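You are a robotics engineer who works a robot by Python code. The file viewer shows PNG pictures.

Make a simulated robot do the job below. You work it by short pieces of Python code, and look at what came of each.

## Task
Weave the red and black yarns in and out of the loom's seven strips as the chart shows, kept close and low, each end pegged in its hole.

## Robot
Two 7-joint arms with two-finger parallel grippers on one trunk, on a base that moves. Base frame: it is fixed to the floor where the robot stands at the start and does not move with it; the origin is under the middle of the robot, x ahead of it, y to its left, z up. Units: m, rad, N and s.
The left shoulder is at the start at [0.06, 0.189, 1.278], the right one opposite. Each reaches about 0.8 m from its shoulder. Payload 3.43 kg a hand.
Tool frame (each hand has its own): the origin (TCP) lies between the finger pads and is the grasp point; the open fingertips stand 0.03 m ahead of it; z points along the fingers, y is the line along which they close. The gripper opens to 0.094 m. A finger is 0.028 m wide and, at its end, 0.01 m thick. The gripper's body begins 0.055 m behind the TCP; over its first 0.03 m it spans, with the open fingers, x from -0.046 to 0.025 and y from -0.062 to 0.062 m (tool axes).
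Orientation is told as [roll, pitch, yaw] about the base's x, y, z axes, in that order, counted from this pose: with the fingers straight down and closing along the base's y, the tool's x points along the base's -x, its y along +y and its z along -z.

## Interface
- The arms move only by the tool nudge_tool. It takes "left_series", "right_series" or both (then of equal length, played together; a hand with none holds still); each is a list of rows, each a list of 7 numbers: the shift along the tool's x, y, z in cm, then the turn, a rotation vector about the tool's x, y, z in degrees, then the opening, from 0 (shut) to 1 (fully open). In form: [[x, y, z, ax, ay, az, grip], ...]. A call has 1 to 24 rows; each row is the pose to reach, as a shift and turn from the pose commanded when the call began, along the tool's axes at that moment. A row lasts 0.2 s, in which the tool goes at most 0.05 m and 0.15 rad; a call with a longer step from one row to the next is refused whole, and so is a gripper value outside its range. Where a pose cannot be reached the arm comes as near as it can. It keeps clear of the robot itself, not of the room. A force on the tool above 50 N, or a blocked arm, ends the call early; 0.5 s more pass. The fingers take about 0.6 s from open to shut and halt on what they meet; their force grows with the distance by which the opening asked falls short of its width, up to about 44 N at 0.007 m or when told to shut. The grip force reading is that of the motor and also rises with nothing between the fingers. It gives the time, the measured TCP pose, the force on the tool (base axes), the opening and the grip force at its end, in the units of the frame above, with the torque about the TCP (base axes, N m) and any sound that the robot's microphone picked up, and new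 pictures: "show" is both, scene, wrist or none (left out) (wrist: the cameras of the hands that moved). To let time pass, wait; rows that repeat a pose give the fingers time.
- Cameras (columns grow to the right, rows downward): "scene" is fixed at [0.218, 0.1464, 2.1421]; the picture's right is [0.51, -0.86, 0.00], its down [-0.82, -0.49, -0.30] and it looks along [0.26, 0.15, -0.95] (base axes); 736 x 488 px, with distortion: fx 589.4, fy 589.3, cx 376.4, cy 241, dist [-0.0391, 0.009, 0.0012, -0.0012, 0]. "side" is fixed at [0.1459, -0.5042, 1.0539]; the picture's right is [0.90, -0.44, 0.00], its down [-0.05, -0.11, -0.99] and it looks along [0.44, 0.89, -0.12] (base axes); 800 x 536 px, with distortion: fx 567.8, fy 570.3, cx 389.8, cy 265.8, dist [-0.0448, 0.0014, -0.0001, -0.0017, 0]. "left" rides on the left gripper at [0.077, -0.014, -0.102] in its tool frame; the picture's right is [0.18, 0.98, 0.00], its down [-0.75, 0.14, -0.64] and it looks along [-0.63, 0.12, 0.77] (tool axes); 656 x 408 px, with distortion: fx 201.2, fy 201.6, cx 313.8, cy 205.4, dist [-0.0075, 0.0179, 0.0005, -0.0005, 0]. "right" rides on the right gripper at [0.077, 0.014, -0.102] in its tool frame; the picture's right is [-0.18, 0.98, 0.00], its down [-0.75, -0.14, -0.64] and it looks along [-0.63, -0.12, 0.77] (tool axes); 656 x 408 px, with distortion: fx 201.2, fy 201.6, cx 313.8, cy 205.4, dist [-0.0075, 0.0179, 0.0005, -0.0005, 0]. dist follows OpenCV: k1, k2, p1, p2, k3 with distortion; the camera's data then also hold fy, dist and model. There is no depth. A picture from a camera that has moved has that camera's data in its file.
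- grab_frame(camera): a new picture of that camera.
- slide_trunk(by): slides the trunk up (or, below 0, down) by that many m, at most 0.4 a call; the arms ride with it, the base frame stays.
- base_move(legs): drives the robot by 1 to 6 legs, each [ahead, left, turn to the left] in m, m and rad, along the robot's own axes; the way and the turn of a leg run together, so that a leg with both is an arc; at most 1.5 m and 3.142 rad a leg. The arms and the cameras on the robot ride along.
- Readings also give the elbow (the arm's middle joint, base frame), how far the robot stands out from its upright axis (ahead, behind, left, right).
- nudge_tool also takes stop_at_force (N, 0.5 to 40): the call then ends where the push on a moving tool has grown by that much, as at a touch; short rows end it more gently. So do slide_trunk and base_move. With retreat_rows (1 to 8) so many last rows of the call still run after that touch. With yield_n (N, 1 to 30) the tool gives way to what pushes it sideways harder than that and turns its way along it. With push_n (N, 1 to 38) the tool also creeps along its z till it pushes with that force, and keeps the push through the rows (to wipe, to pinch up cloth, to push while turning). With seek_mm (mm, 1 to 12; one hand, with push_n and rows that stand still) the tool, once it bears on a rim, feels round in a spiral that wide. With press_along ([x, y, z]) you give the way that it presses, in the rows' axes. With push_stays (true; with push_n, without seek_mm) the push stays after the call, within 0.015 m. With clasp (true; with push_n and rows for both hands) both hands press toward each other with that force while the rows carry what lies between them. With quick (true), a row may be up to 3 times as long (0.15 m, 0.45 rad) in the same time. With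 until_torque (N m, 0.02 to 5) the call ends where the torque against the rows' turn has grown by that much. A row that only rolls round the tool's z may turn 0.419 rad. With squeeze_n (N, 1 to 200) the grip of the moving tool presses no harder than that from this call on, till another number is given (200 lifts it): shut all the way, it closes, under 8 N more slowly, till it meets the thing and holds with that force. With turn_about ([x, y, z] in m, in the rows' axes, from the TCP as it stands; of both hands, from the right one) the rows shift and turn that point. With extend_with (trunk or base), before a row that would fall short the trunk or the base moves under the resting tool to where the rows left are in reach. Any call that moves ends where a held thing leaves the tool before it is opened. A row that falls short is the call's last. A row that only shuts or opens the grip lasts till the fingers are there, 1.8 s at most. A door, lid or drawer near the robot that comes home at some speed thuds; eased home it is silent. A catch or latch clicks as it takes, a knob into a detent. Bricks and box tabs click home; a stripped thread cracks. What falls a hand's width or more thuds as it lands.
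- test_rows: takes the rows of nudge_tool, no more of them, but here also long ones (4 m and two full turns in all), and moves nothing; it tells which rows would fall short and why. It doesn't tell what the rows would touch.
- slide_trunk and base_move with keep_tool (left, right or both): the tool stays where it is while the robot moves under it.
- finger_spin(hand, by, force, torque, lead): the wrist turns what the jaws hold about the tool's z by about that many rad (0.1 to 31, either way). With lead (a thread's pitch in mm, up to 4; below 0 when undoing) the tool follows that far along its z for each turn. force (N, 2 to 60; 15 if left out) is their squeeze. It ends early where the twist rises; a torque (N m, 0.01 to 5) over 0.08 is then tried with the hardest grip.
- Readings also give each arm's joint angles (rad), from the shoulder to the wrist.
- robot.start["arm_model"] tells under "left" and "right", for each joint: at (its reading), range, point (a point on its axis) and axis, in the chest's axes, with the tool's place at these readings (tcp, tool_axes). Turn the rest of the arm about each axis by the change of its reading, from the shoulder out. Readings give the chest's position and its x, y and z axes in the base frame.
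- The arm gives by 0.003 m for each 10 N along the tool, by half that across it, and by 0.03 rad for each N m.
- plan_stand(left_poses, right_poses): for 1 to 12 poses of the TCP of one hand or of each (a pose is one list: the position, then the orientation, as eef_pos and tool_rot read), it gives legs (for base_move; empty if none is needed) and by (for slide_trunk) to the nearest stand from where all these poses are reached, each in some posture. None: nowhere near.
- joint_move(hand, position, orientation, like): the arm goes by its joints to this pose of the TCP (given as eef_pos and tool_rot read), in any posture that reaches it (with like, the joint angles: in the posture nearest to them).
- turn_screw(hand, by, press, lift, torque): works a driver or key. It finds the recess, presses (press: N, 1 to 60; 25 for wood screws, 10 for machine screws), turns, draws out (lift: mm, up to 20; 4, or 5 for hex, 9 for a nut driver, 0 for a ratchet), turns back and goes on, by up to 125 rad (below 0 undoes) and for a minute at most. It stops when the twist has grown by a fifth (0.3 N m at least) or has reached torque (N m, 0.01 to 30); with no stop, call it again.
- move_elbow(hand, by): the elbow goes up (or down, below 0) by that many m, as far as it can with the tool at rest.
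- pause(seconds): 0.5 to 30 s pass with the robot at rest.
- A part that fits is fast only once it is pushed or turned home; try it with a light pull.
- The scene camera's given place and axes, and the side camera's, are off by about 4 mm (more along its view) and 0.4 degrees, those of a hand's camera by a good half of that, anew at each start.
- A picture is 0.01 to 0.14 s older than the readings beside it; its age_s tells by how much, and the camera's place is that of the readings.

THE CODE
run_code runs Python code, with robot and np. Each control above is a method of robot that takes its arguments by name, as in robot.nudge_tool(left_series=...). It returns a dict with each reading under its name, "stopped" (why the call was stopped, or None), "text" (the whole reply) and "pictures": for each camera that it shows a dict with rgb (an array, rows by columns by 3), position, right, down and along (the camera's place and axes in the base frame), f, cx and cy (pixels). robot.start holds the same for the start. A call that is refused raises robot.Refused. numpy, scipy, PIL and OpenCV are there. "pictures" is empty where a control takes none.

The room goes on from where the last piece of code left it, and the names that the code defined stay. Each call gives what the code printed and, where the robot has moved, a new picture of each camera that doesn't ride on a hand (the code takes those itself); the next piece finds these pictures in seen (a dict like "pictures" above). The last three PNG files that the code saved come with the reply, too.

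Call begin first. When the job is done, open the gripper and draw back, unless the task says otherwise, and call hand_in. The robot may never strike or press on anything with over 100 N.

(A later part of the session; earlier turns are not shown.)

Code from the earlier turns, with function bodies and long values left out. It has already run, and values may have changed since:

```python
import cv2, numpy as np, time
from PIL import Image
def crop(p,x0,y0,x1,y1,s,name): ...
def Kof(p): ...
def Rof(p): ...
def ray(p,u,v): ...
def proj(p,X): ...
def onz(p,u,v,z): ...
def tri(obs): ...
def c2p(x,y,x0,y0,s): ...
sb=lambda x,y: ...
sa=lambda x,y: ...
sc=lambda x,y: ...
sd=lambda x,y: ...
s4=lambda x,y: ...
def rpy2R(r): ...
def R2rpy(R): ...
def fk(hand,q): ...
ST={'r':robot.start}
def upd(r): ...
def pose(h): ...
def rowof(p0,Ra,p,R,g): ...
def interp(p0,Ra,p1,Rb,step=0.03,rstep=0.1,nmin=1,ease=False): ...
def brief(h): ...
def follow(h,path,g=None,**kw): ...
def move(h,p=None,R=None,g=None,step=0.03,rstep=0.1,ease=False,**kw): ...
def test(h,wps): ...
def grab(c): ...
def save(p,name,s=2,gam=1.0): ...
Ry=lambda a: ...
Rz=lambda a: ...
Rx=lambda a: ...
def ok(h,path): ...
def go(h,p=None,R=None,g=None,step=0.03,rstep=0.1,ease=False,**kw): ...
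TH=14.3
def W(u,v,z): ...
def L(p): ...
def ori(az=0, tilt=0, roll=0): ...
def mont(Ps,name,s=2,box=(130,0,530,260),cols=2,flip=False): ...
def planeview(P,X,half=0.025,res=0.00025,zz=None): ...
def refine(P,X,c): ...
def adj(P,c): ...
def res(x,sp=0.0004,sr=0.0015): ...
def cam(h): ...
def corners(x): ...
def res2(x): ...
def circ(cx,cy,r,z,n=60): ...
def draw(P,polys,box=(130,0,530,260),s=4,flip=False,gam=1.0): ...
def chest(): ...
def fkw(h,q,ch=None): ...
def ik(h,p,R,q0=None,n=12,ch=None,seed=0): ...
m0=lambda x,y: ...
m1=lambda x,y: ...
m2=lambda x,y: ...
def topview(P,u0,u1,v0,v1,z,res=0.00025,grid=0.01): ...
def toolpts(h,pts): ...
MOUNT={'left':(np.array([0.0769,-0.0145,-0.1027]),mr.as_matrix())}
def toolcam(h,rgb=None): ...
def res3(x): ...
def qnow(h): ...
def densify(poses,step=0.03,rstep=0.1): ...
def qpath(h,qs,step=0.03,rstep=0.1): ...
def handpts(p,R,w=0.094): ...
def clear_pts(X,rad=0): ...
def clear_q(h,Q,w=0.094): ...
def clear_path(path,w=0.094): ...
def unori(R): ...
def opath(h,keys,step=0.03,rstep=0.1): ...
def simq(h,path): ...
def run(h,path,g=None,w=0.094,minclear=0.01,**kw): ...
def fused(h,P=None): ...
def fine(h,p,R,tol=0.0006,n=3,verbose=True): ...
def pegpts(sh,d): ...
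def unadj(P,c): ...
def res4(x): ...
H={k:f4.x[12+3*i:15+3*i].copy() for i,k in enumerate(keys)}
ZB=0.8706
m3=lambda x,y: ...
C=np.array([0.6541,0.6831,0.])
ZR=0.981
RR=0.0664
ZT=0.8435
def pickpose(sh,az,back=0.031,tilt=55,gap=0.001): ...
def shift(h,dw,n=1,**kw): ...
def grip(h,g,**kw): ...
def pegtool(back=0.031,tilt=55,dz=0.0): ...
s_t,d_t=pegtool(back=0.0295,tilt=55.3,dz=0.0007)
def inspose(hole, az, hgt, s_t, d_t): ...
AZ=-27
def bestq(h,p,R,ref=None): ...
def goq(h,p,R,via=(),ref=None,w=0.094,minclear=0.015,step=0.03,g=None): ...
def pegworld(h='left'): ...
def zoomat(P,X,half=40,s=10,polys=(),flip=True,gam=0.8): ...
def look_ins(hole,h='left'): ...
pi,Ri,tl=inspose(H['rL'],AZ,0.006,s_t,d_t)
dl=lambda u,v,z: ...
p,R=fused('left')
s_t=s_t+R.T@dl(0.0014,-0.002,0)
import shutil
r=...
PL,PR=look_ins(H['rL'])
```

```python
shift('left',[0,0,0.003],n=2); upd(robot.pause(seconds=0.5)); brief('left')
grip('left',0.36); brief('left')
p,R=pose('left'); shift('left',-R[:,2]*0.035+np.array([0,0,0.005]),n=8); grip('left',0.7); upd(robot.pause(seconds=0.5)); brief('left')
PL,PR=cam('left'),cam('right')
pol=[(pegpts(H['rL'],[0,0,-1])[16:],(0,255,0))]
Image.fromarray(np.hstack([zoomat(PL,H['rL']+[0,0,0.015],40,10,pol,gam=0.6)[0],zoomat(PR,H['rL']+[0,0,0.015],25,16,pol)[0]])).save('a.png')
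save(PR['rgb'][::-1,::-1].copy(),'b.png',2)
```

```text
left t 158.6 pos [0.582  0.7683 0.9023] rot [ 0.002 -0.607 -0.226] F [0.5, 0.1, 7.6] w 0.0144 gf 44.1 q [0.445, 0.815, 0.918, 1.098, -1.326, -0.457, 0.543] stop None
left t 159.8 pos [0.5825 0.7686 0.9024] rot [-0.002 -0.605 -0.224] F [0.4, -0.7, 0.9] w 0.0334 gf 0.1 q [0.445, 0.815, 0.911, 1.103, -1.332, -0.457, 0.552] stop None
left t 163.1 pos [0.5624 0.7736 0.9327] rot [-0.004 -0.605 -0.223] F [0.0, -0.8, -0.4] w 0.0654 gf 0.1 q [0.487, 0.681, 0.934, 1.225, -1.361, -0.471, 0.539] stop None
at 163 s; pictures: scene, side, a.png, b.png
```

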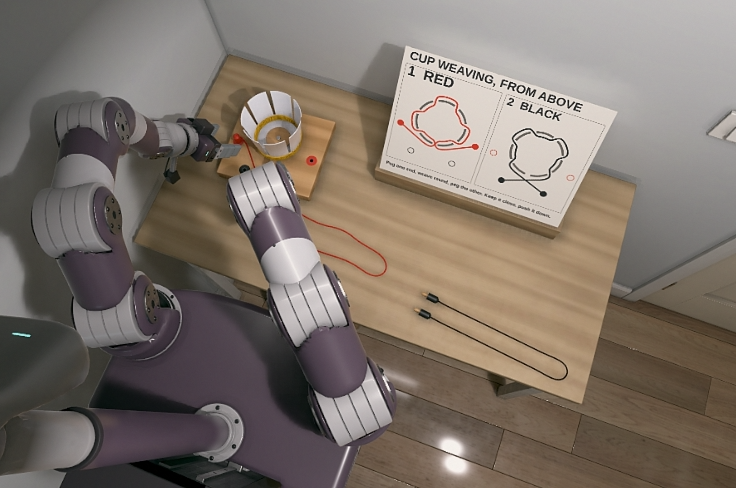

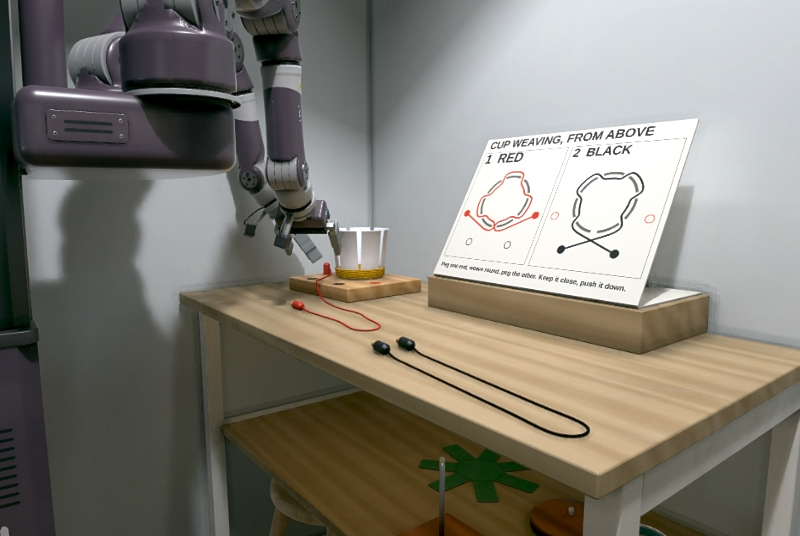

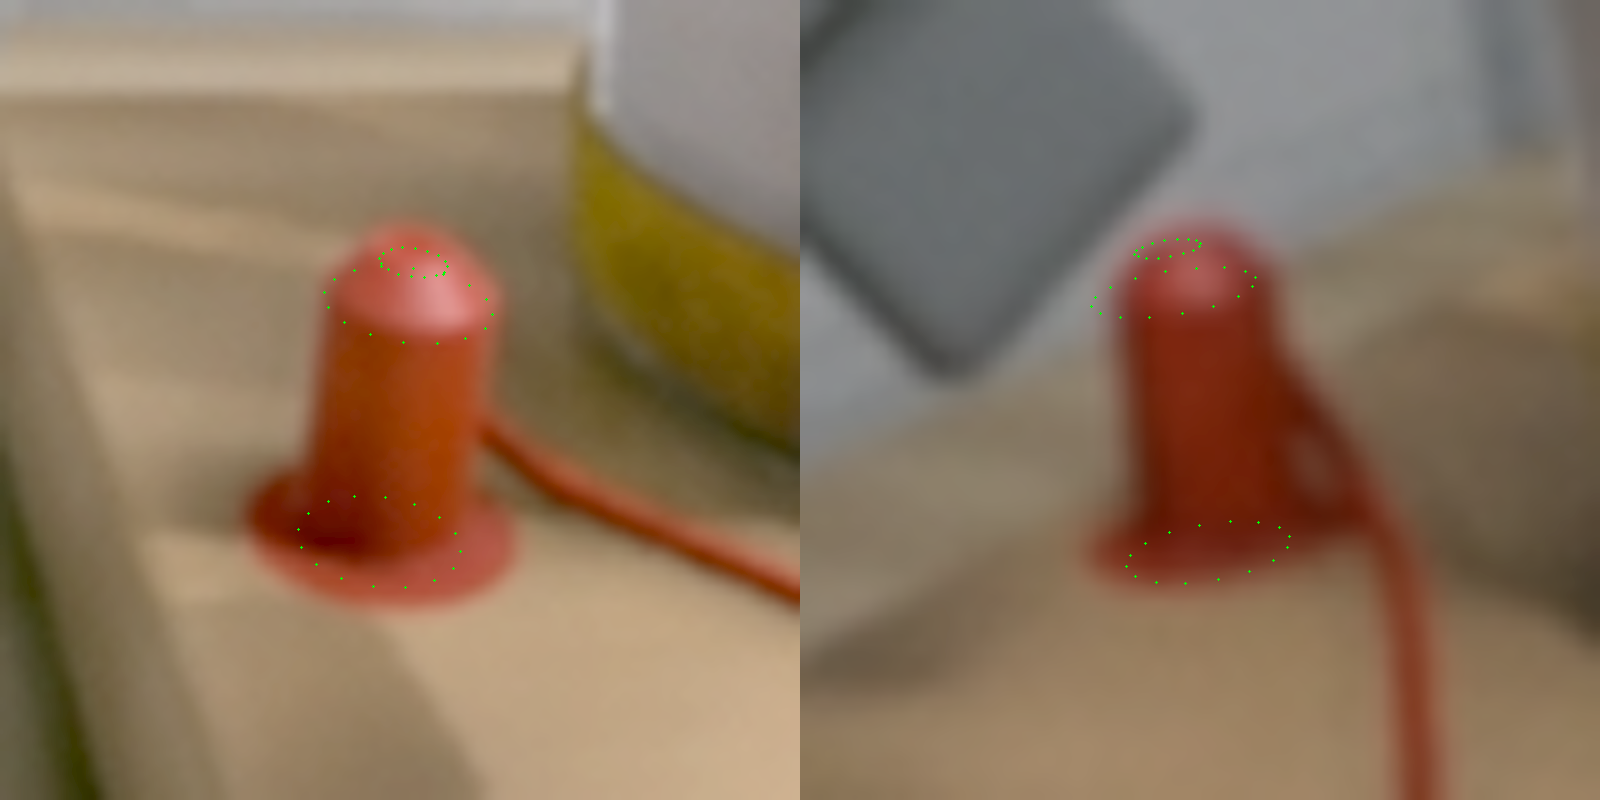

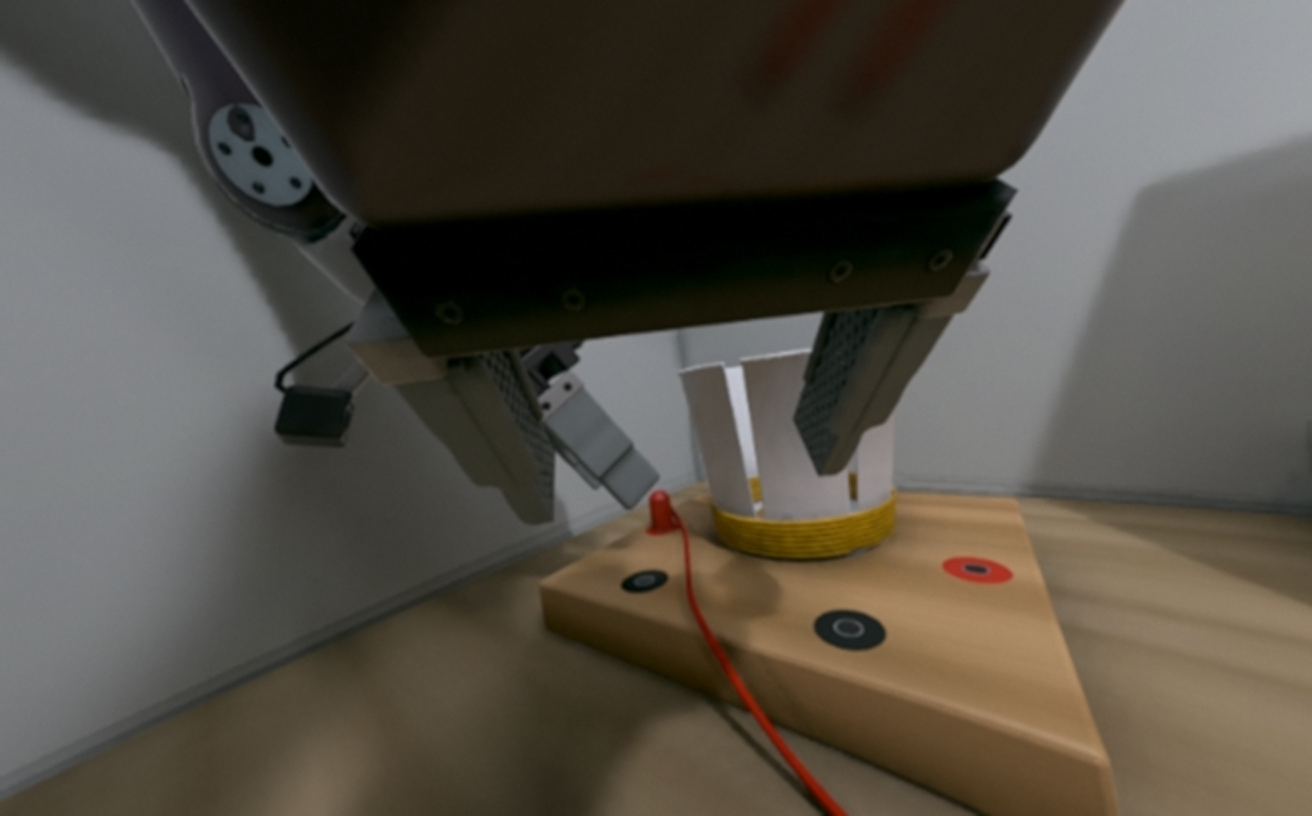

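```python
pseat=np.array([0.5822,0.7686,0.9024]); fw=Rz(TH+AZ)@np.array([1.,0,0])
grip('left',0.36)
go('left',pseat+fw*0.004+[0,0,0.0045],Ri,step=0.004); fine('left',pseat+fw*0.004+[0,0,0.0045],Ri,tol=0.001)
grip('left',0.2); grip('left',0.0); upd(robot.pause(seconds=0.5)); brief('left'); z0=pose('left')[0][2]
for i in range(6):
    r=shift('left',[0,0,-0.0015],n=3,stop_at_force=10.0); st=r['stopped']; upd(robot.pause(seconds=0.5)); brief('left'); print(ST['r']['left_ft_torque'])
    if st or ST['r']['left_force'][2]>12: break
shift('left',[0,0,0.003],n=2); grip('left',0.36)
p,R=pose('left'); shift('left',-R[:,2]*0.035+np.array([0,0,0.002]),n=8); grip('left',0.7); upd(robot.pause(seconds=0.5)); brief('left')
def look_seat(hole):
    PL,PR=cam('left'),cam('right')
    pol=[(pegpts(hole,[0,0,-1])[16:],(0,255,0)),(circ(hole[0],hole[1],0.013,hole[2],30),(0,255,255))]
    Image.fromarray(np.hstack([zoomat(PL,hole+[0,0,0.015],40,10,pol,gam=0.6)[0],zoomat(PR,hole+[0,0,0.015],25,16,pol)[0]])).save('a.png')
look_seat(H['rL'])
```

```text
err mm [-0.4 -0.4 -2.5] deg [ 0.13 -0.04 -0.21]
  err mm [-0.4  0.2  1.4] deg [-0.04  0.11  0.28]
  err mm [-0.1 -0.8  1. ] deg [-0.05  0.11  0.29]
  err mm [ 0.6  0.8 -0.7] deg [-0.05 -0.22 -0.31]
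left t 171.8 pos [0.5858 0.767  0.9076] rot [ 0.005 -0.601 -0.228] F [-1.1, 2.6, 0.7] w 0.0143 gf 44.4 q [0.429, 0.805, 0.894, 1.124, -1.325, -0.443, 0.555] stop None
left t 173.2 pos [0.5855 0.7671 0.9073] rot [ 0.007 -0.607 -0.228] F [0.3, 1.5, 4.9] w 0.0143 gf 44.1 q [0.431, 0.806, 0.899, 1.119, -1.318, -0.449, 0.546] stop None
[0.03, -0.05, 0.0]
left t 174.7 pos [0.587 0.767 0.906] rot [ 0.007 -0.607 -0.228] F [0.6, 1.5, 5.3] w 0.0143 gf 44.0 q [0.433, 0.808, 0.899, 1.117, -1.318, -0.449, 0.546] stop None
[0.05, -0.08, 0.02]
left t 176.0 pos [0.5867 0.7683 0.9056] rot [ 0.007 -0.609 -0.228] F [-0.6, 1.4, 7.6] w 0.0142 gf 44.2 q [0.433, 0.813, 0.897, 1.112, -1.318, -0.452, 0.545] stop None
[-0.03, -0.13, 0.05]
left t 177.2 pos [0.5866 0.7685 0.9055] rot [ 0.006 -0.609 -0.23 ] F [-0.8, 1.3, 9.9] w 0.0142 gf 44.0 q [0.435, 0.817, 0.897, 1.11, -1.318, -0.454, 0.545] stop None
[-0.08, -0.15, 0.03]
left t 178.5 pos [0.5866 0.7684 0.9055] rot [ 0.007 -0.609 -0.229] F [-1.8, 2.4, 13.0] w 0.0142 gf 43.9 q [0.433, 0.817, 0.897, 1.108, -1.314, -0.452, 0.543] stop None
[-0.01, -0.1, 0.04]
left t 183.6 pos [0.5654 0.7715 0.9339] rot [ 0.005 -0.601 -0.229] F [-0.1, 0.3, -0.5] w 0.0655 gf 0.0 q [0.471, 0.681, 0.923, 1.234, -1.339, -0.461, 0.525] stop None
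at 184 s; pictures: scene, side, a.png
```

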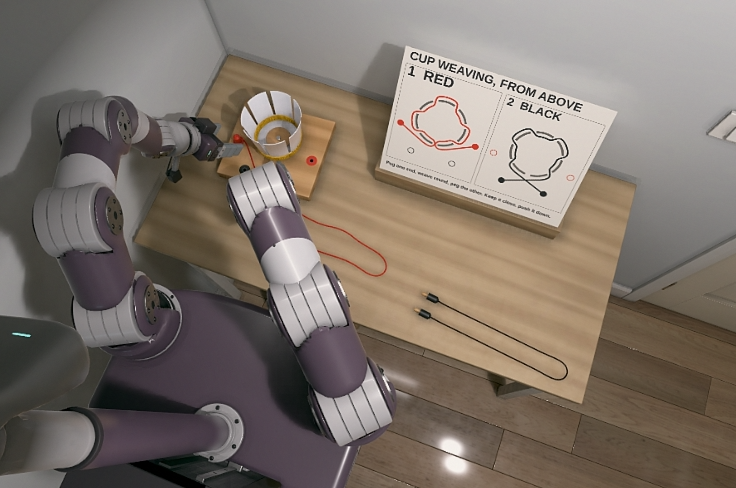

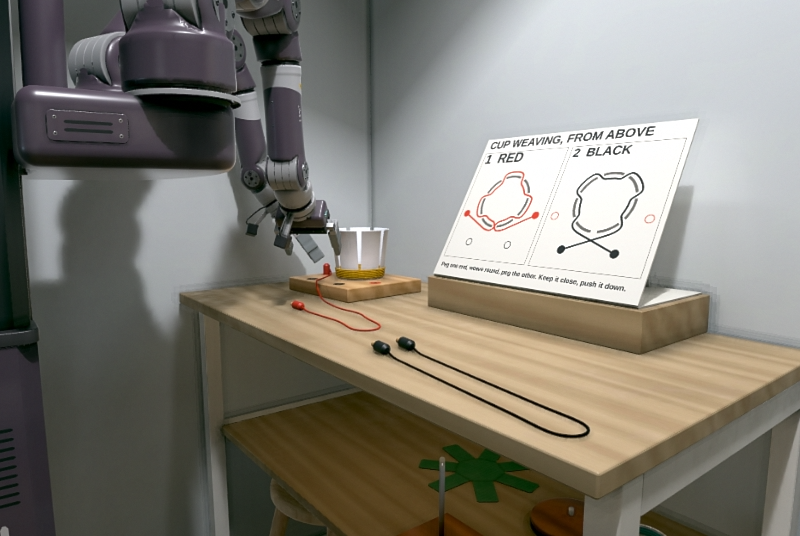

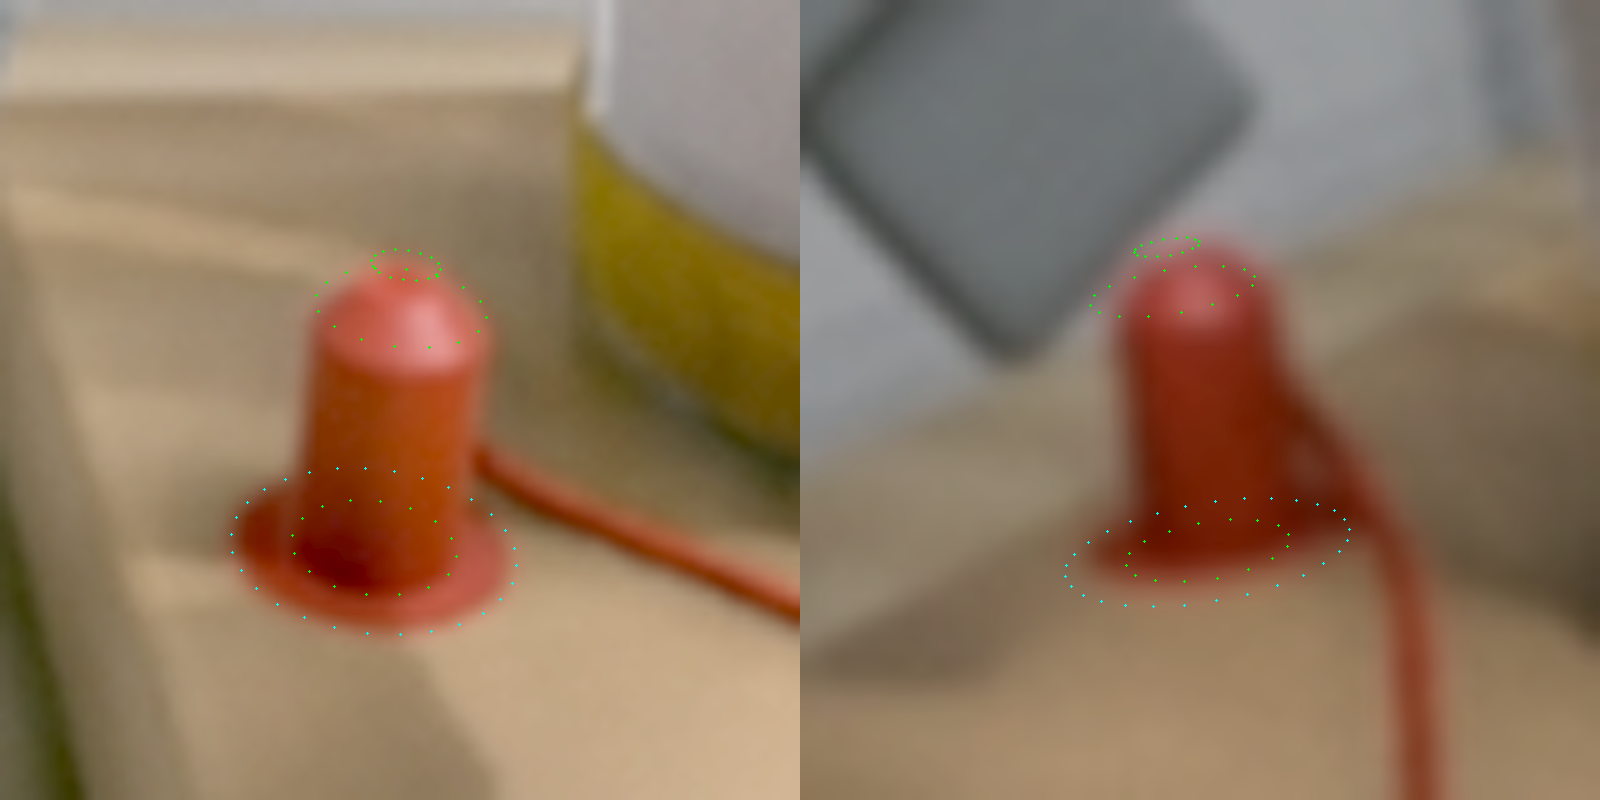

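```python
go('right',W(-0.17,-0.08,1.03),ori(42,48,0)); goq('right',W(-0.12,-0.48,1.19),ori(0,45,0)); brief('right')
path=opath('left',[(-0.10,0.11,0.97,AZ,35,0),(-0.17,0.05,0.98,-12,30,-25),(-0.19,0.0,0.98,30,35,-100),(-0.21,-0.05,0.97,72,45,-158),(-0.229,-0.123,0.93,87,55,-180)])
Q=simq('left',path); print(len(path),len(Q),clear_q('left',Q,0.03), np.round(Q[-1],2))
run('left',path,g=0.32,w=0.06); upd(robot.pause(seconds=0.5)); brief('left')
P=cam('left')
Image.fromarray(topview(P,-0.27,-0.18,-0.15,-0.06,ZT+0.0075,0.000125)).save('a.png')
```

```text
q [ 0.34  0.11  0.4   2.09 -0.95 -0.35  0.63] {'wallL': 0.254, 'wallB': 0.217, 'table': 0.159, 'cup': 0.095, 'board': 0.132, 'chart': 0.105}
right t 188.8 pos [0.6565 0.1871 1.1932] rot [-0.004 -0.781  0.246] F [0.2, -0.8, 0.1] w 0.0941 gf 0.1 q [0.337, 0.251, 0.122, 2.257, -0.89, -0.354, 0.569] stop None
54 54 {'wallL': 0.018, 'wallB': 0.26, 'table': 0.061, 'cup': 0.045, 'board': 0.057, 'chart': 0.142} [-0.77  1.16  0.4   1.32  2.46 -1.15  2.94]
left t 202.6 pos [0.4639 0.5053 0.9293] rot [-0.004  0.954 -1.377] F [0.7, 0.2, -0.9] w 0.0304 gf 0.0 q [-0.775, 0.913, 0.977, 0.834, 2.496, -1.272, 2.836] stop None
at 203 s; pictures: scene, side, a.png
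```

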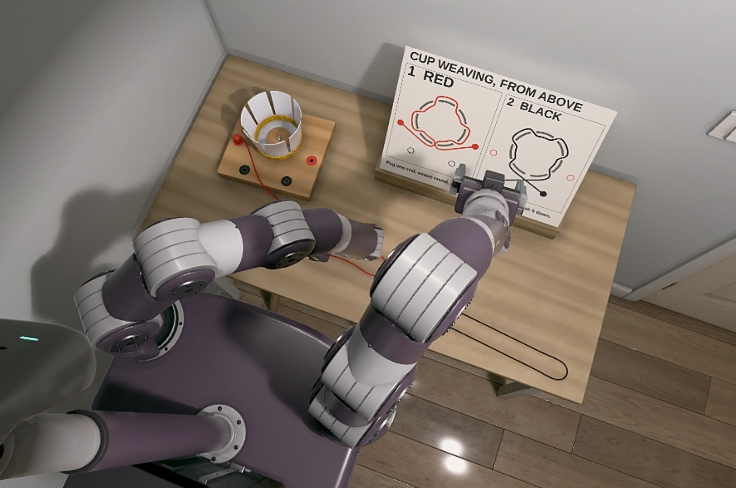

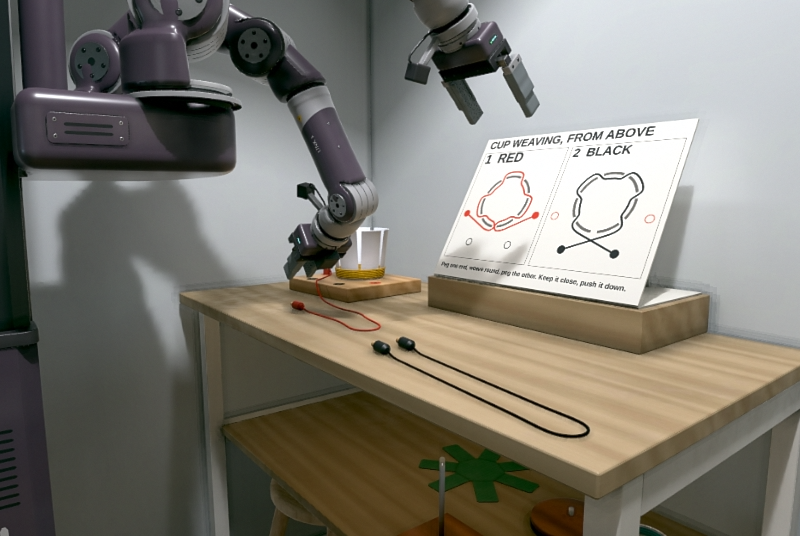

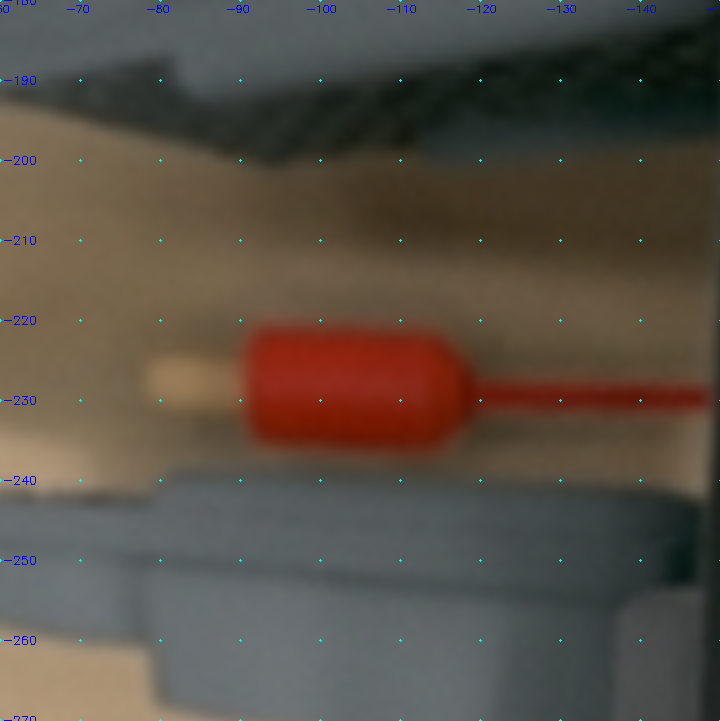

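```python
def pick(h,sh,az,back=0.031):
    pg,Rg,d1=pickpose(sh,az,back)
    go(h,pg+[0,0,0.018],Rg,step=0.012,g=0.32)
    fine(h,pg+[0,0,0.014],Rg,tol=0.001,n=3)
    r=shift(h,[0,0,-0.02],n=14,stop_at_force=2.0); print(r['stopped'],Rz(-TH)@(pose(h)[0]-pg))
    shift(h,[0,0,0.0008]); P0=cam(h); grip(h,0.2); grip(h,0.0); upd(robot.pause(seconds=0.5)); brief(h)
    shift(h,[0,0,0.03],n=6); upd(robot.pause(seconds=0.5)); brief(h); P2=cam(h)
    a,b=pegtool(back=0.0295,tilt=55.3,dz=0.0007)
    Image.fromarray(np.hstack([draw(toolcam(h,P['rgb']),[(pegpts(a,b),(0,255,0))],(260,120,370,240),7) for P in (P0,P2)])).save('a.png')
pick('left',W(-0.2282,-0.0915,ZT+0.0075),87.5)
```

```text
err mm [ 0.2 -0.5 -3.3] deg [-0.14  0.09 -0.15]
  err mm [-0.9  0.2 -1.5] deg [ 0.1  -0.13  0.19]
  err mm [ 0.5  0.8 -2.1] deg [ 0.2  -0.15  0.11]
  err mm [-0.  -0.3  1.4] deg [-0.2  -0.01 -0.23]
stopped in row 12 (left hand): the force on the tool changed by as much as was asked; the commanded pose now lies on the row's line, as far along as the tool got [-0.0003 -0.0005 -0.0026]
left t 213.0 pos [0.4613 0.508  0.8688] rot [-0.014  0.961 -1.376] F [0.4, -1.0, 0.3] w 0.0143 gf 43.8 q [-0.768, 1.173, 0.888, 0.688, 2.496, -1.262, 2.848] stop None
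left t 215.0 pos [0.4616 0.5094 0.9002] rot [-0.014  0.961 -1.376] F [0.4, 0.2, -0.1] w 0.0143 gf 43.8 q [-0.768, 1.033, 0.939, 0.773, 2.494, -1.262, 2.847] stop None
at 215 s; pictures: scene, side, a.png
```

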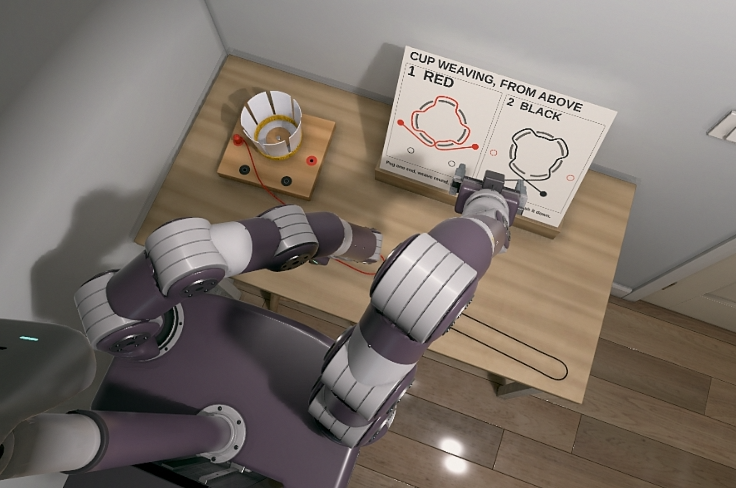

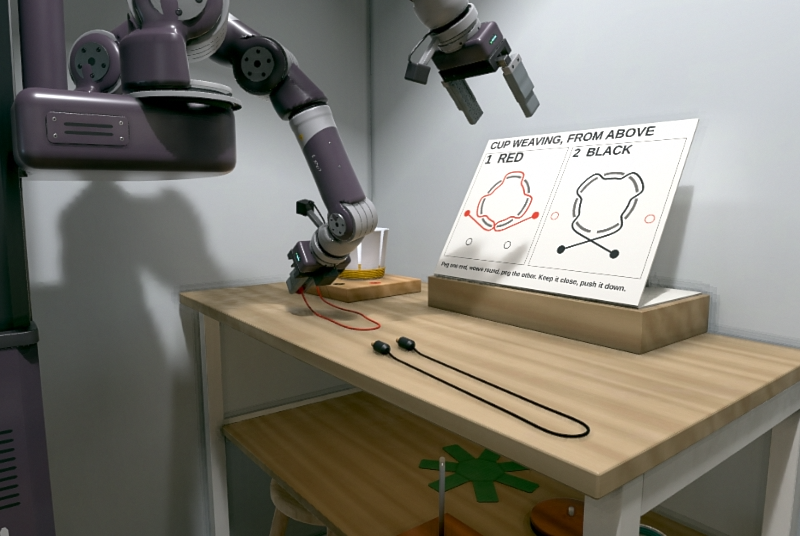

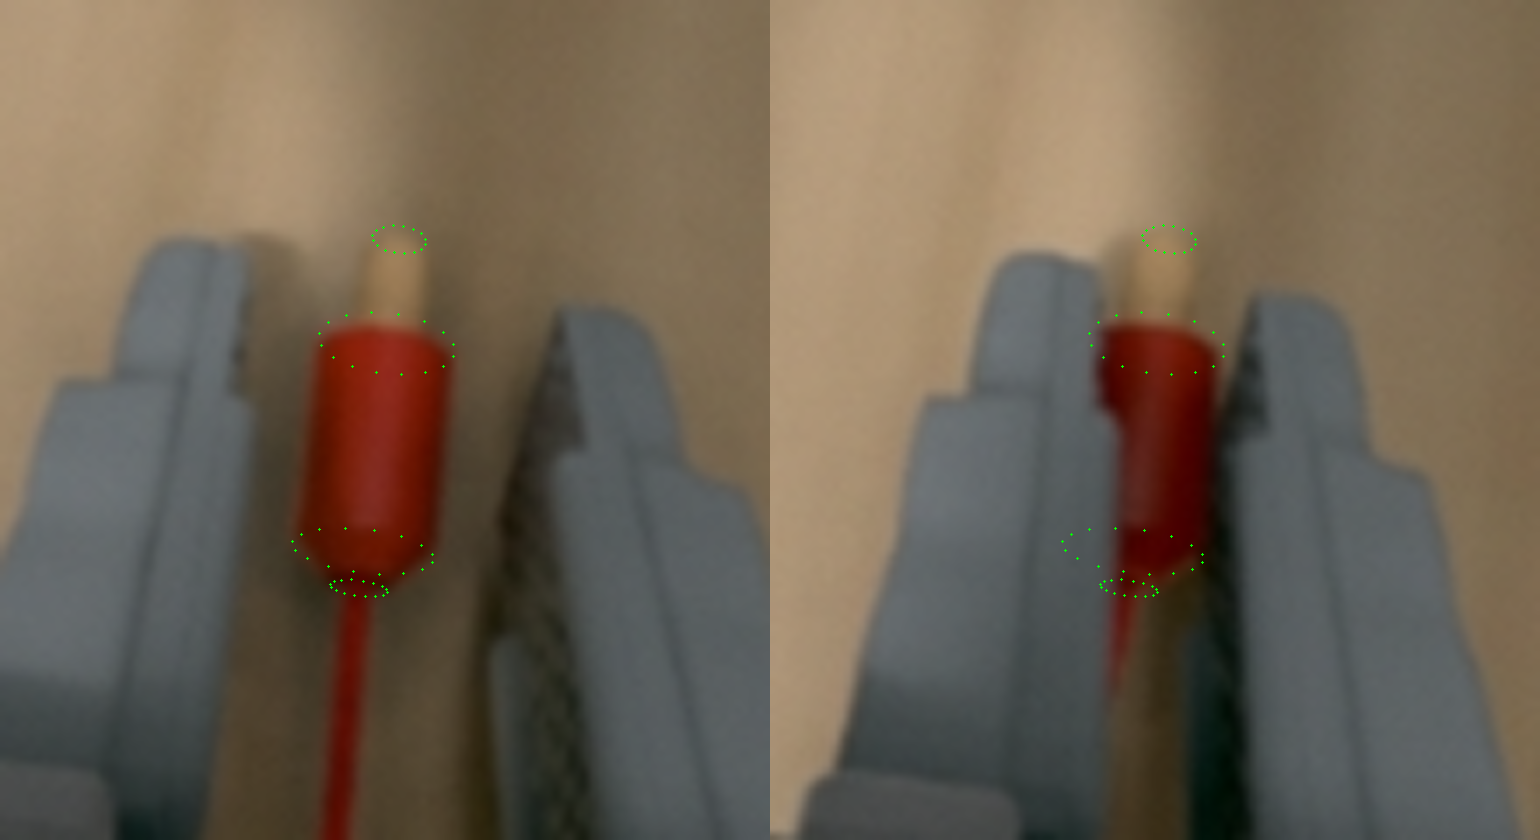

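```python
top_t=s_t-d_t*0.028; print(top_t)
def at_top(X,R): return np.array(X)-R@top_t
for az,tilt,roll in [(20,80,-165),(10,80,-160),(0,75,-155)]:
    R=ori(az,tilt,roll); print(az,tilt,roll)
    for k in [(-0.15,-0.05,1.5),(0,0,1.48),(0.05,-0.12,1.42),(0.13,0,1.32),(0,0.12,1.25),(-0.12,0,1.15)]:
        s=ik('left',at_top(W(*k),R),R,q0=[0,0.3,0.4,1.6,0.4,-0.7,2.5]); print('  ',k,np.round(s[0],2) if s else None)
```

```text
[-0.0159 -0.0011  0.0128]
20 80 -165
   (-0.15, -0.05, 1.5) [-0.62 -0.28 -0.03  2.11  1.63 -1.02  1.48]
   (0, 0, 1.48) [-0.2  -0.13  0.4   1.57  1.5  -0.6   1.52]
   (0.05, -0.12, 1.42) [-0.45  0.2   0.4   1.32  1.49 -0.85  1.63]
   (0.13, 0, 1.32) [-0.12  0.43  0.4   1.33  1.   -0.64  2.09]
   (0, 0.12, 1.25) [ 0.18  0.24  0.4   2.03  0.29 -0.94  2.75]
   (-0.12, 0, 1.15) [-0.35  0.39  0.57  2.3   0.75 -1.49  2.97]
10 80 -160
   (-0.15, -0.05, 1.5) [-0.52 -0.28 -0.21  2.28  1.6  -0.74  1.35]
   (0, 0, 1.48) [-0.1  -0.19  0.4   1.63  1.33 -0.35  1.55]
   (0.05, -0.12, 1.42) [-0.38  0.12  0.4   1.45  1.32 -0.64  1.66]
   (0.13, 0, 1.32) [-0.05  0.38  0.4   1.41  0.6  -0.52  2.31]
   (0, 0.12, 1.25) [ 0.29  0.24  0.4   2.05 -0.06 -0.94  2.82]
   (-0.12, 0, 1.15) [-0.21  0.53  0.4   2.48  0.44 -1.64  2.91]
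0 75 -155
   (-0.15, -0.05, 1.5) [-0.33 -0.28 -0.32  2.3   1.93 -0.41  0.86]
   (0, 0, 1.48) [ 0.02 -0.21  0.4   1.59  2.41 -0.07  0.31]
   (0.05, -0.12, 1.42) [-0.3   0.07  0.4   1.46  1.36 -0.36  1.46]
   (0.13, 0, 1.32) [ 0.03  0.35  0.4   1.4   0.11 -0.32  2.61]
   (0, 0.12, 1.25) [ 0.4   0.21  0.4   1.99 -0.45 -0.81  2.94]
   (-0.12, 0, 1.15) [-0.02  0.44  0.4   2.52  0.08 -1.53  2.73]
at 215 s; pictures: none, as the robot has not moved
```

```python
def viewpose(h,campos,az,tilt,roll):
    R=ori(az,tilt,roll); return np.array(campos)-R@MOUNT[h][0],R
def fakecam(h,p,R):
    T=toolcam(h); Q=dict(T); Q['position']=p+R@T['position']
    for k in('right','down','along'): Q[k]=R@T[k]
    return Q
cuppts=np.vstack([circ(C[0],C[1],0.075,ZR+0.015,16),circ(C[0],C[1],0.08,ZB,16)])
def scoreview(h,p,R):
    Q=fakecam(h,p,R); 
    if ((cuppts-Q['position'])@Q['along']).min()<0.03: return None
    uv=proj(Q,cuppts)
    if uv[:,0].min()<5 or uv[:,0].max()>650 or uv[:,1].min()<3: return None
    if (uv[:,1]-(240-0.1*(uv[:,0]-320))).max()>-5: return None
    fing=((np.abs(uv[:,0]-315)<45)&(uv[:,1]>150)).sum()
    hp=handpts(p,R,0.0); Lx=(hp-C)@Rz(TH)
    return fing,np.hypot(Lx[:,0],Lx[:,1]).min(),np.sqrt(cv2.contourArea(cv2.convexHull(uv.astype(np.float32))))
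def findview(h,campos,n=1500,seed=0,top=5):
    rng=np.random.default_rng(seed); out=[]
    for i in range(n):
        a=(rng.uniform(-30,150),rng.uniform(0,70),rng.uniform(-180,180)); p,R=viewpose(h,campos,*a); s=scoreview(h,p,R)
        if s and s[0]==0: out.append((s[1]+s[2]*0.0002,a,s))
    out.sort(key=lambda t:-t[0]); res_=[]
    for sc_,a,s in out[:25]:
        p,R=viewpose(h,campos,*a); q=bestq(h,p,R)
        if q is not None:
            c=clear_q(h,[q],0)
            if min(c.values())>0.03: print(np.round(a),np.round(s,3),np.round(q,2),min(c.values())); res_.append((p,R,q))
        if len(res_)>=top: break
    return res_
V1=findview('right',W(-0.06,-0.16,1.13),top=4)
V2=findview('right',W(-0.14,-0.11,1.13),top=4)
```

```text
[ 78.   2. -58.] [  0.      0.08  191.481] [-0.63  0.86  0.4   1.04  0.03  0.82 -1.83] 0.066
[105.   6. -27.] [  0.      0.073 185.74 ] [-0.61  0.86  0.4   1.01  0.13  0.85 -1.83] 0.061
[  -8.   11. -129.] [  0.      0.096 196.181] [-0.83  0.81  0.4   1.19 -0.26  0.64 -1.14] 0.071
[ 56.   9. -48.] [  0.      0.083 185.092] [-0.77  0.82  0.4   1.09  0.06  0.68 -1.16] 0.065
[ 60.  12. -41.] [  0.      0.077 180.984] [-0.76  0.8   0.4   1.11  0.12  0.63 -1.15] 0.063
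[112.  13.  26.] [  0.      0.055 176.25 ] [-0.7   0.9   0.4   0.9   0.27  0.91 -1.04] 0.067
at 215 s; pictures: none, as the robot has not moved
```

```python
WO=(20,85,-155); RW=ori(*WO)
def tcpL(k): return L(at_top(W(*k),RW))
path=opath('left',[(-0.22,-0.12,1.0,85,57,-178),(-0.15,-0.08,1.13,50,72,-162),(*tcpL((-0.11,0.0,1.30)),*WO)],step=0.012)
Q=simq('left',path); print(len(path),len(Q),clear_q('left',Q,0.015), np.round(Q[-1],2),np.abs(np.array(Q)[:,6]).max())
run('left',path,w=0.015); brief('left')
upd(robot.slide_trunk(by=0.10)); brief('left'); brief('right')
V1=findview('right',W(-0.08,-0.19,1.13),n=4000,top=5)
```

```text
38 38 {'wallL': 0.177, 'wallB': 0.286, 'table': 0.043, 'cup': 0.135, 'board': 0.089, 'chart': 0.134} [-0.35 -0.07  0.4   2.38  0.84 -1.18  2.39] 2.9396247303311416
left t 223.7 pos [0.5417 0.6419 1.3157] rot [-1.386  1.129  2.34 ] F [-0.1, 0.1, -0.5] w 0.0143 gf 44.1 q [-0.372, -0.293, 0.768, 2.157, 0.888, -1.148, 2.316] stop None
left t 225.6 pos [0.5423 0.6414 1.4158] rot [-1.386  1.129  2.342] F [0.9, -0.5, 0.2] w 0.0143 gf 44.4 q [-0.377, -0.3, 0.77, 2.154, 0.897, -1.143, 2.306] stop None
right t 225.6 pos [0.6573 0.1866 1.2916] rot [-0.006 -0.779  0.244] F [-0.6, -0.4, -0.6] w 0.0941 gf 0.1 q [0.337, 0.208, 0.223, 2.197, -0.887, -0.353, 0.567] stop None
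[ 106.   67. -174.] [  0.      0.155 194.108] [-0.18  1.45  0.4   0.74 -1.92 -1.31 -2.48] 0.059
[ 22.  60. 164.] [  0.      0.155 186.033] [-0.41  1.23  0.4   1.43 -0.04 -0.97  2.87] 0.072
[ 20.  54. 170.] [  0.      0.154 188.486] [-0.45  1.19  0.4   1.48  0.05 -0.87  2.96] 0.077
[107.  64. 178.] [  0.      0.152 177.39 ] [-0.18  1.48  0.4   0.64 -2.   -1.3  -2.54] 0.049
[127.  33. 149.] [  0.      0.145 192.684] [-0.25  1.78  0.03  0.22 -2.63 -1.41 -2.75] 0.042
at 226 s; pictures: scene, side
```

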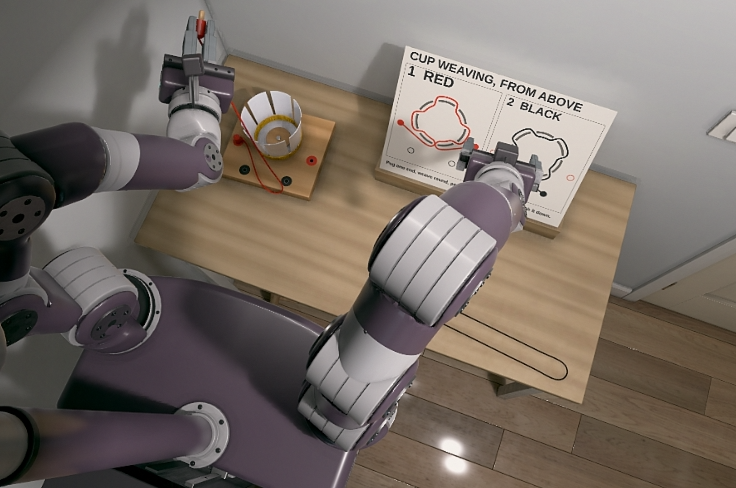

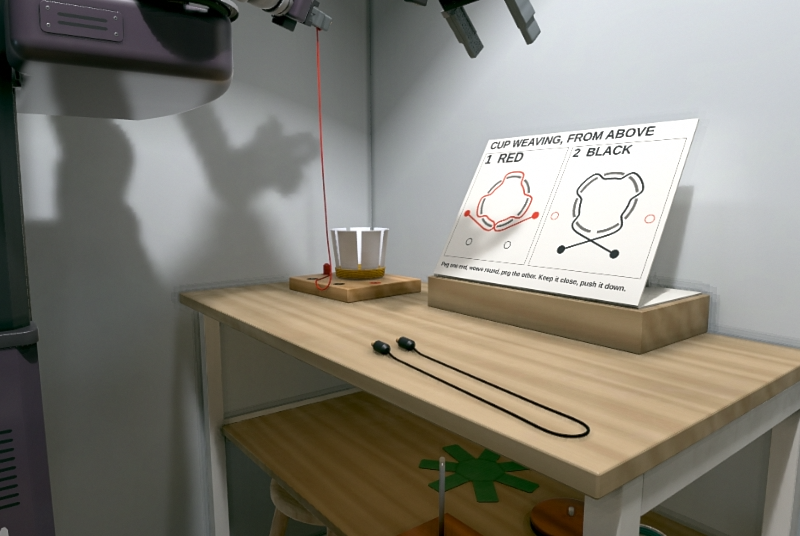

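```python
pv,Rv,qv=V1[0]
path,Q=qpath('right',[np.array([0.1,0.75,0.3,1.6,-1.4,-1.0,-0.9]),qv]); print(len(path),clear_q('right',Q[::4],0))
if min(clear_q('right',Q[::4],0).values())>0.03:
    grip('right',0.0,squeeze_n=5); run('right',path,w=0.0); brief('right')
def ytop(): 
    p,R=pose('left'); return L(p+R@top_t)
def yto(*ks,speed=0.04,settle=1.0,**kw):
    # move the yarn's top end through loom-frame points, smoothly
    pts=[ytop()]+[np.array(k,float) for k in ks]; seg=np.linalg.norm(np.diff(pts,axis=0),axis=1); s=np.r_[0,np.cumsum(seg)]
    n=max(3,int(np.ceil(s[-1]/speed/0.2))); path=[]
    nch=int(np.ceil(n/22)); m=int(np.ceil(n/nch))+2
    for c in range(nch):
        v=np.minimum(1,np.minimum(np.arange(1,m+1),np.arange(m,0,-1))/3.); t=(c+np.cumsum(v)/v.sum())/nch*s[-1]
        ch=[(at_top(W(*[np.interp(x,s,np.array(pts)[:,j]) for j in range(3)]),RW),RW) for x in t]
        r=run('left',ch,w=0.015,**kw)
        if r['stopped']: break
    if settle: upd(robot.pause(seconds=settle))
    print('top',np.round(ytop(),3),'F',ST['r']['left_force'],'q',np.round(qnow('left'),2))
def rect(P,X,half,size=700,gam=0.85,polys=()):
    # virtual upright pinhole view aimed at X
    o=np.array(P['position']); a=X-o; D=np.linalg.norm(a); a/=D; r=np.cross(a,[0,0,1.]); r/=np.linalg.norm(r); d=np.cross(a,r)
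    g=(np.arange(size)-(size-1)/2)/size*2*half; gx,gy=np.meshgrid(g,g)
    pts=X+gx.reshape(-1,1)*r+gy.reshape(-1,1)*d
    Xc=(pts-o)@Rof(P).T; x=Xc[:,0]/Xc[:,2]; y=Xc[:,1]/Xc[:,2]; k1,k2,p1,p2,_=P['dist']; r2=x*x+y*y; k=1+k1*r2+k2*r2*r2
    u=P['f']*(x*k+2*p1*x*y+p2*(r2+2*x*x))+P['cx']; v=P['fy']*(y*k+p1*(r2+2*y*y)+2*p2*x*y)+P['cy']
    im=cv2.remap(P['rgb'],u.reshape(size,size).astype(np.float32),v.reshape(size,size).astype(np.float32),cv2.INTER_CUBIC)
    im=np.ascontiguousarray((255*(im/255.)**gam).astype(np.uint8))
    V=dict(rgb=im,position=o,right=r,down=d,along=a,f=size/(2*half)*D,fy=size/(2*half)*D,cx=(size-1)/2,cy=(size-1)/2,dist=np.zeros(5))
    for Xs,col in polys:
        for q in proj(V,Xs): cv2.circle(im,(int(round(q[0])),int(round(q[1]))),1,col,-1)
    return V
def slotang(k): return np.radians(180+k*360/7)
def pol(k,r,z): a=slotang(k); return (r*np.cos(a),r*np.sin(a),z)
def label(V):
    for k in range(7):
        q=proj(V,W(*pol(k,RR+0.002,ZR+0.006)))[0]; cv2.putText(V['rgb'],str(k),(int(q[0])-5,int(q[1])),0,0.5,(0,90,255),1)
    return V
def look(name='a.png',hand='right'):
    global LV
    LV=[label(rect(cam(hand),W(0,0,0.93),0.125,800)),label(rect(grab('scene'),W(0,0,0.93),0.125,400)),label(rect(grab('side'),W(0,0,0.96),0.125,400))]
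    Image.fromarray(np.hstack([LV[0]['rgb'],np.vstack([LV[1]['rgb'],LV[2]['rgb']])])).save(name)
yto((-0.095,0.02,1.50)); look()
```

```text
48 {'wallL': 0.335, 'wallB': 0.119, 'table': 0.152, 'cup': 0.096, 'board': 0.129, 'chart': 0.058}
right t 242.8 pos [0.5683 0.5221 1.0232] rot [-0.231  1.159 -1.296] F [0.7, -0.5, 0.3] w 0.0 gf 20.6 q [-0.169, 1.412, 0.442, 0.763, -1.922, -1.311, -2.506] stop None
top [-0.097  0.019  1.499] F [0.2, 0.0, -0.1] q [-0.27 -0.33  0.44  2.2   0.93 -0.89  2.07]
at 248 s; pictures: scene, side, a.png
```

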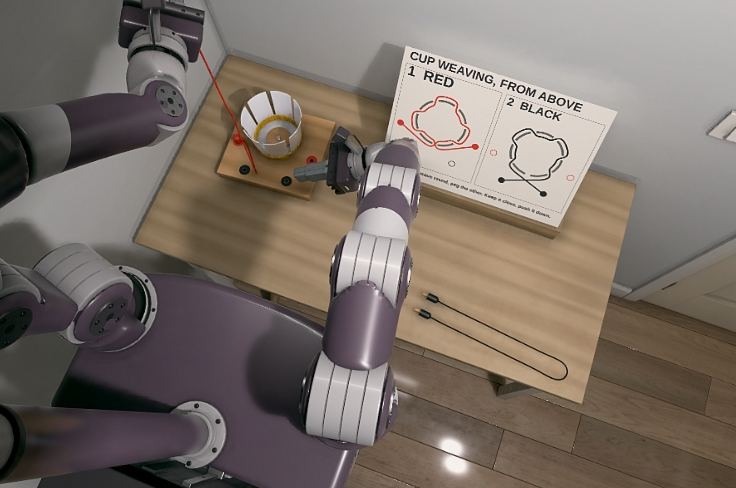

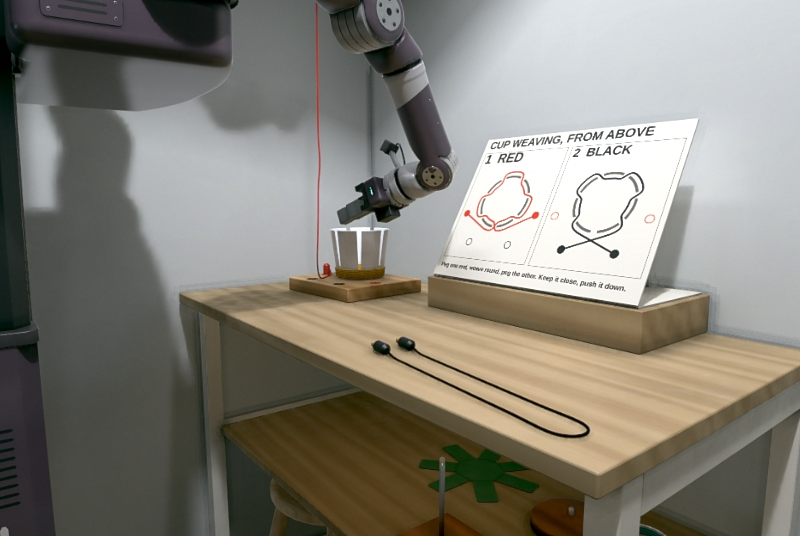

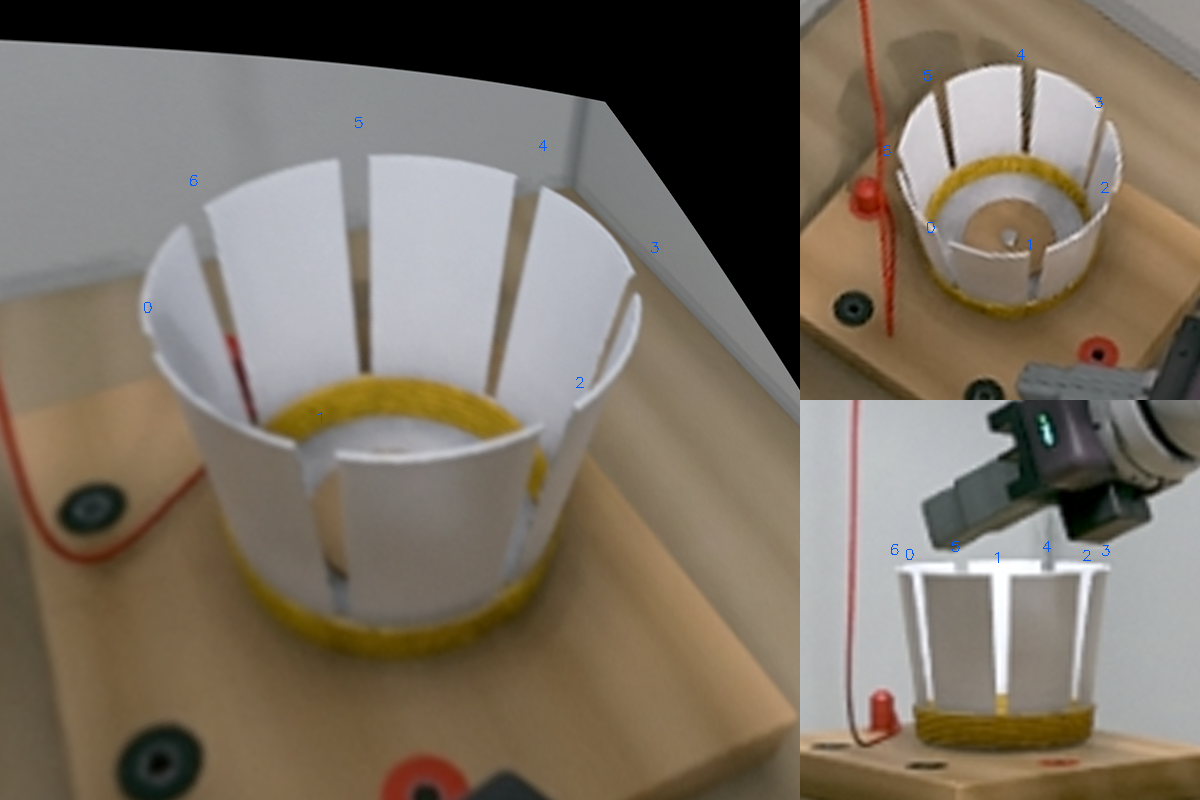

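```python
print(ST['r']['trunk travel left (down, up)'])
upd(robot.slide_trunk(by=0.035,keep_tool='right')); brief('right')
yto((-0.085,-0.01,1.545)); look()
```

```text
[-0.96, 0.03]
right t 249.6 pos [0.5692 0.5223 1.0214] rot [-0.237  1.158 -1.303] F [-0.1, -0.1, 0.0] w 0.0 gf 21.0 q [-0.169, 1.634, 0.344, 0.593, -1.932, -1.326, -2.463] stop None
top [-0.084 -0.009  1.545] F [0.5, 0.3, -1.0] q [-0.37 -0.15  0.23  2.22  1.04 -0.95  2.01]
at 253 s; pictures: scene, side, a.png
```

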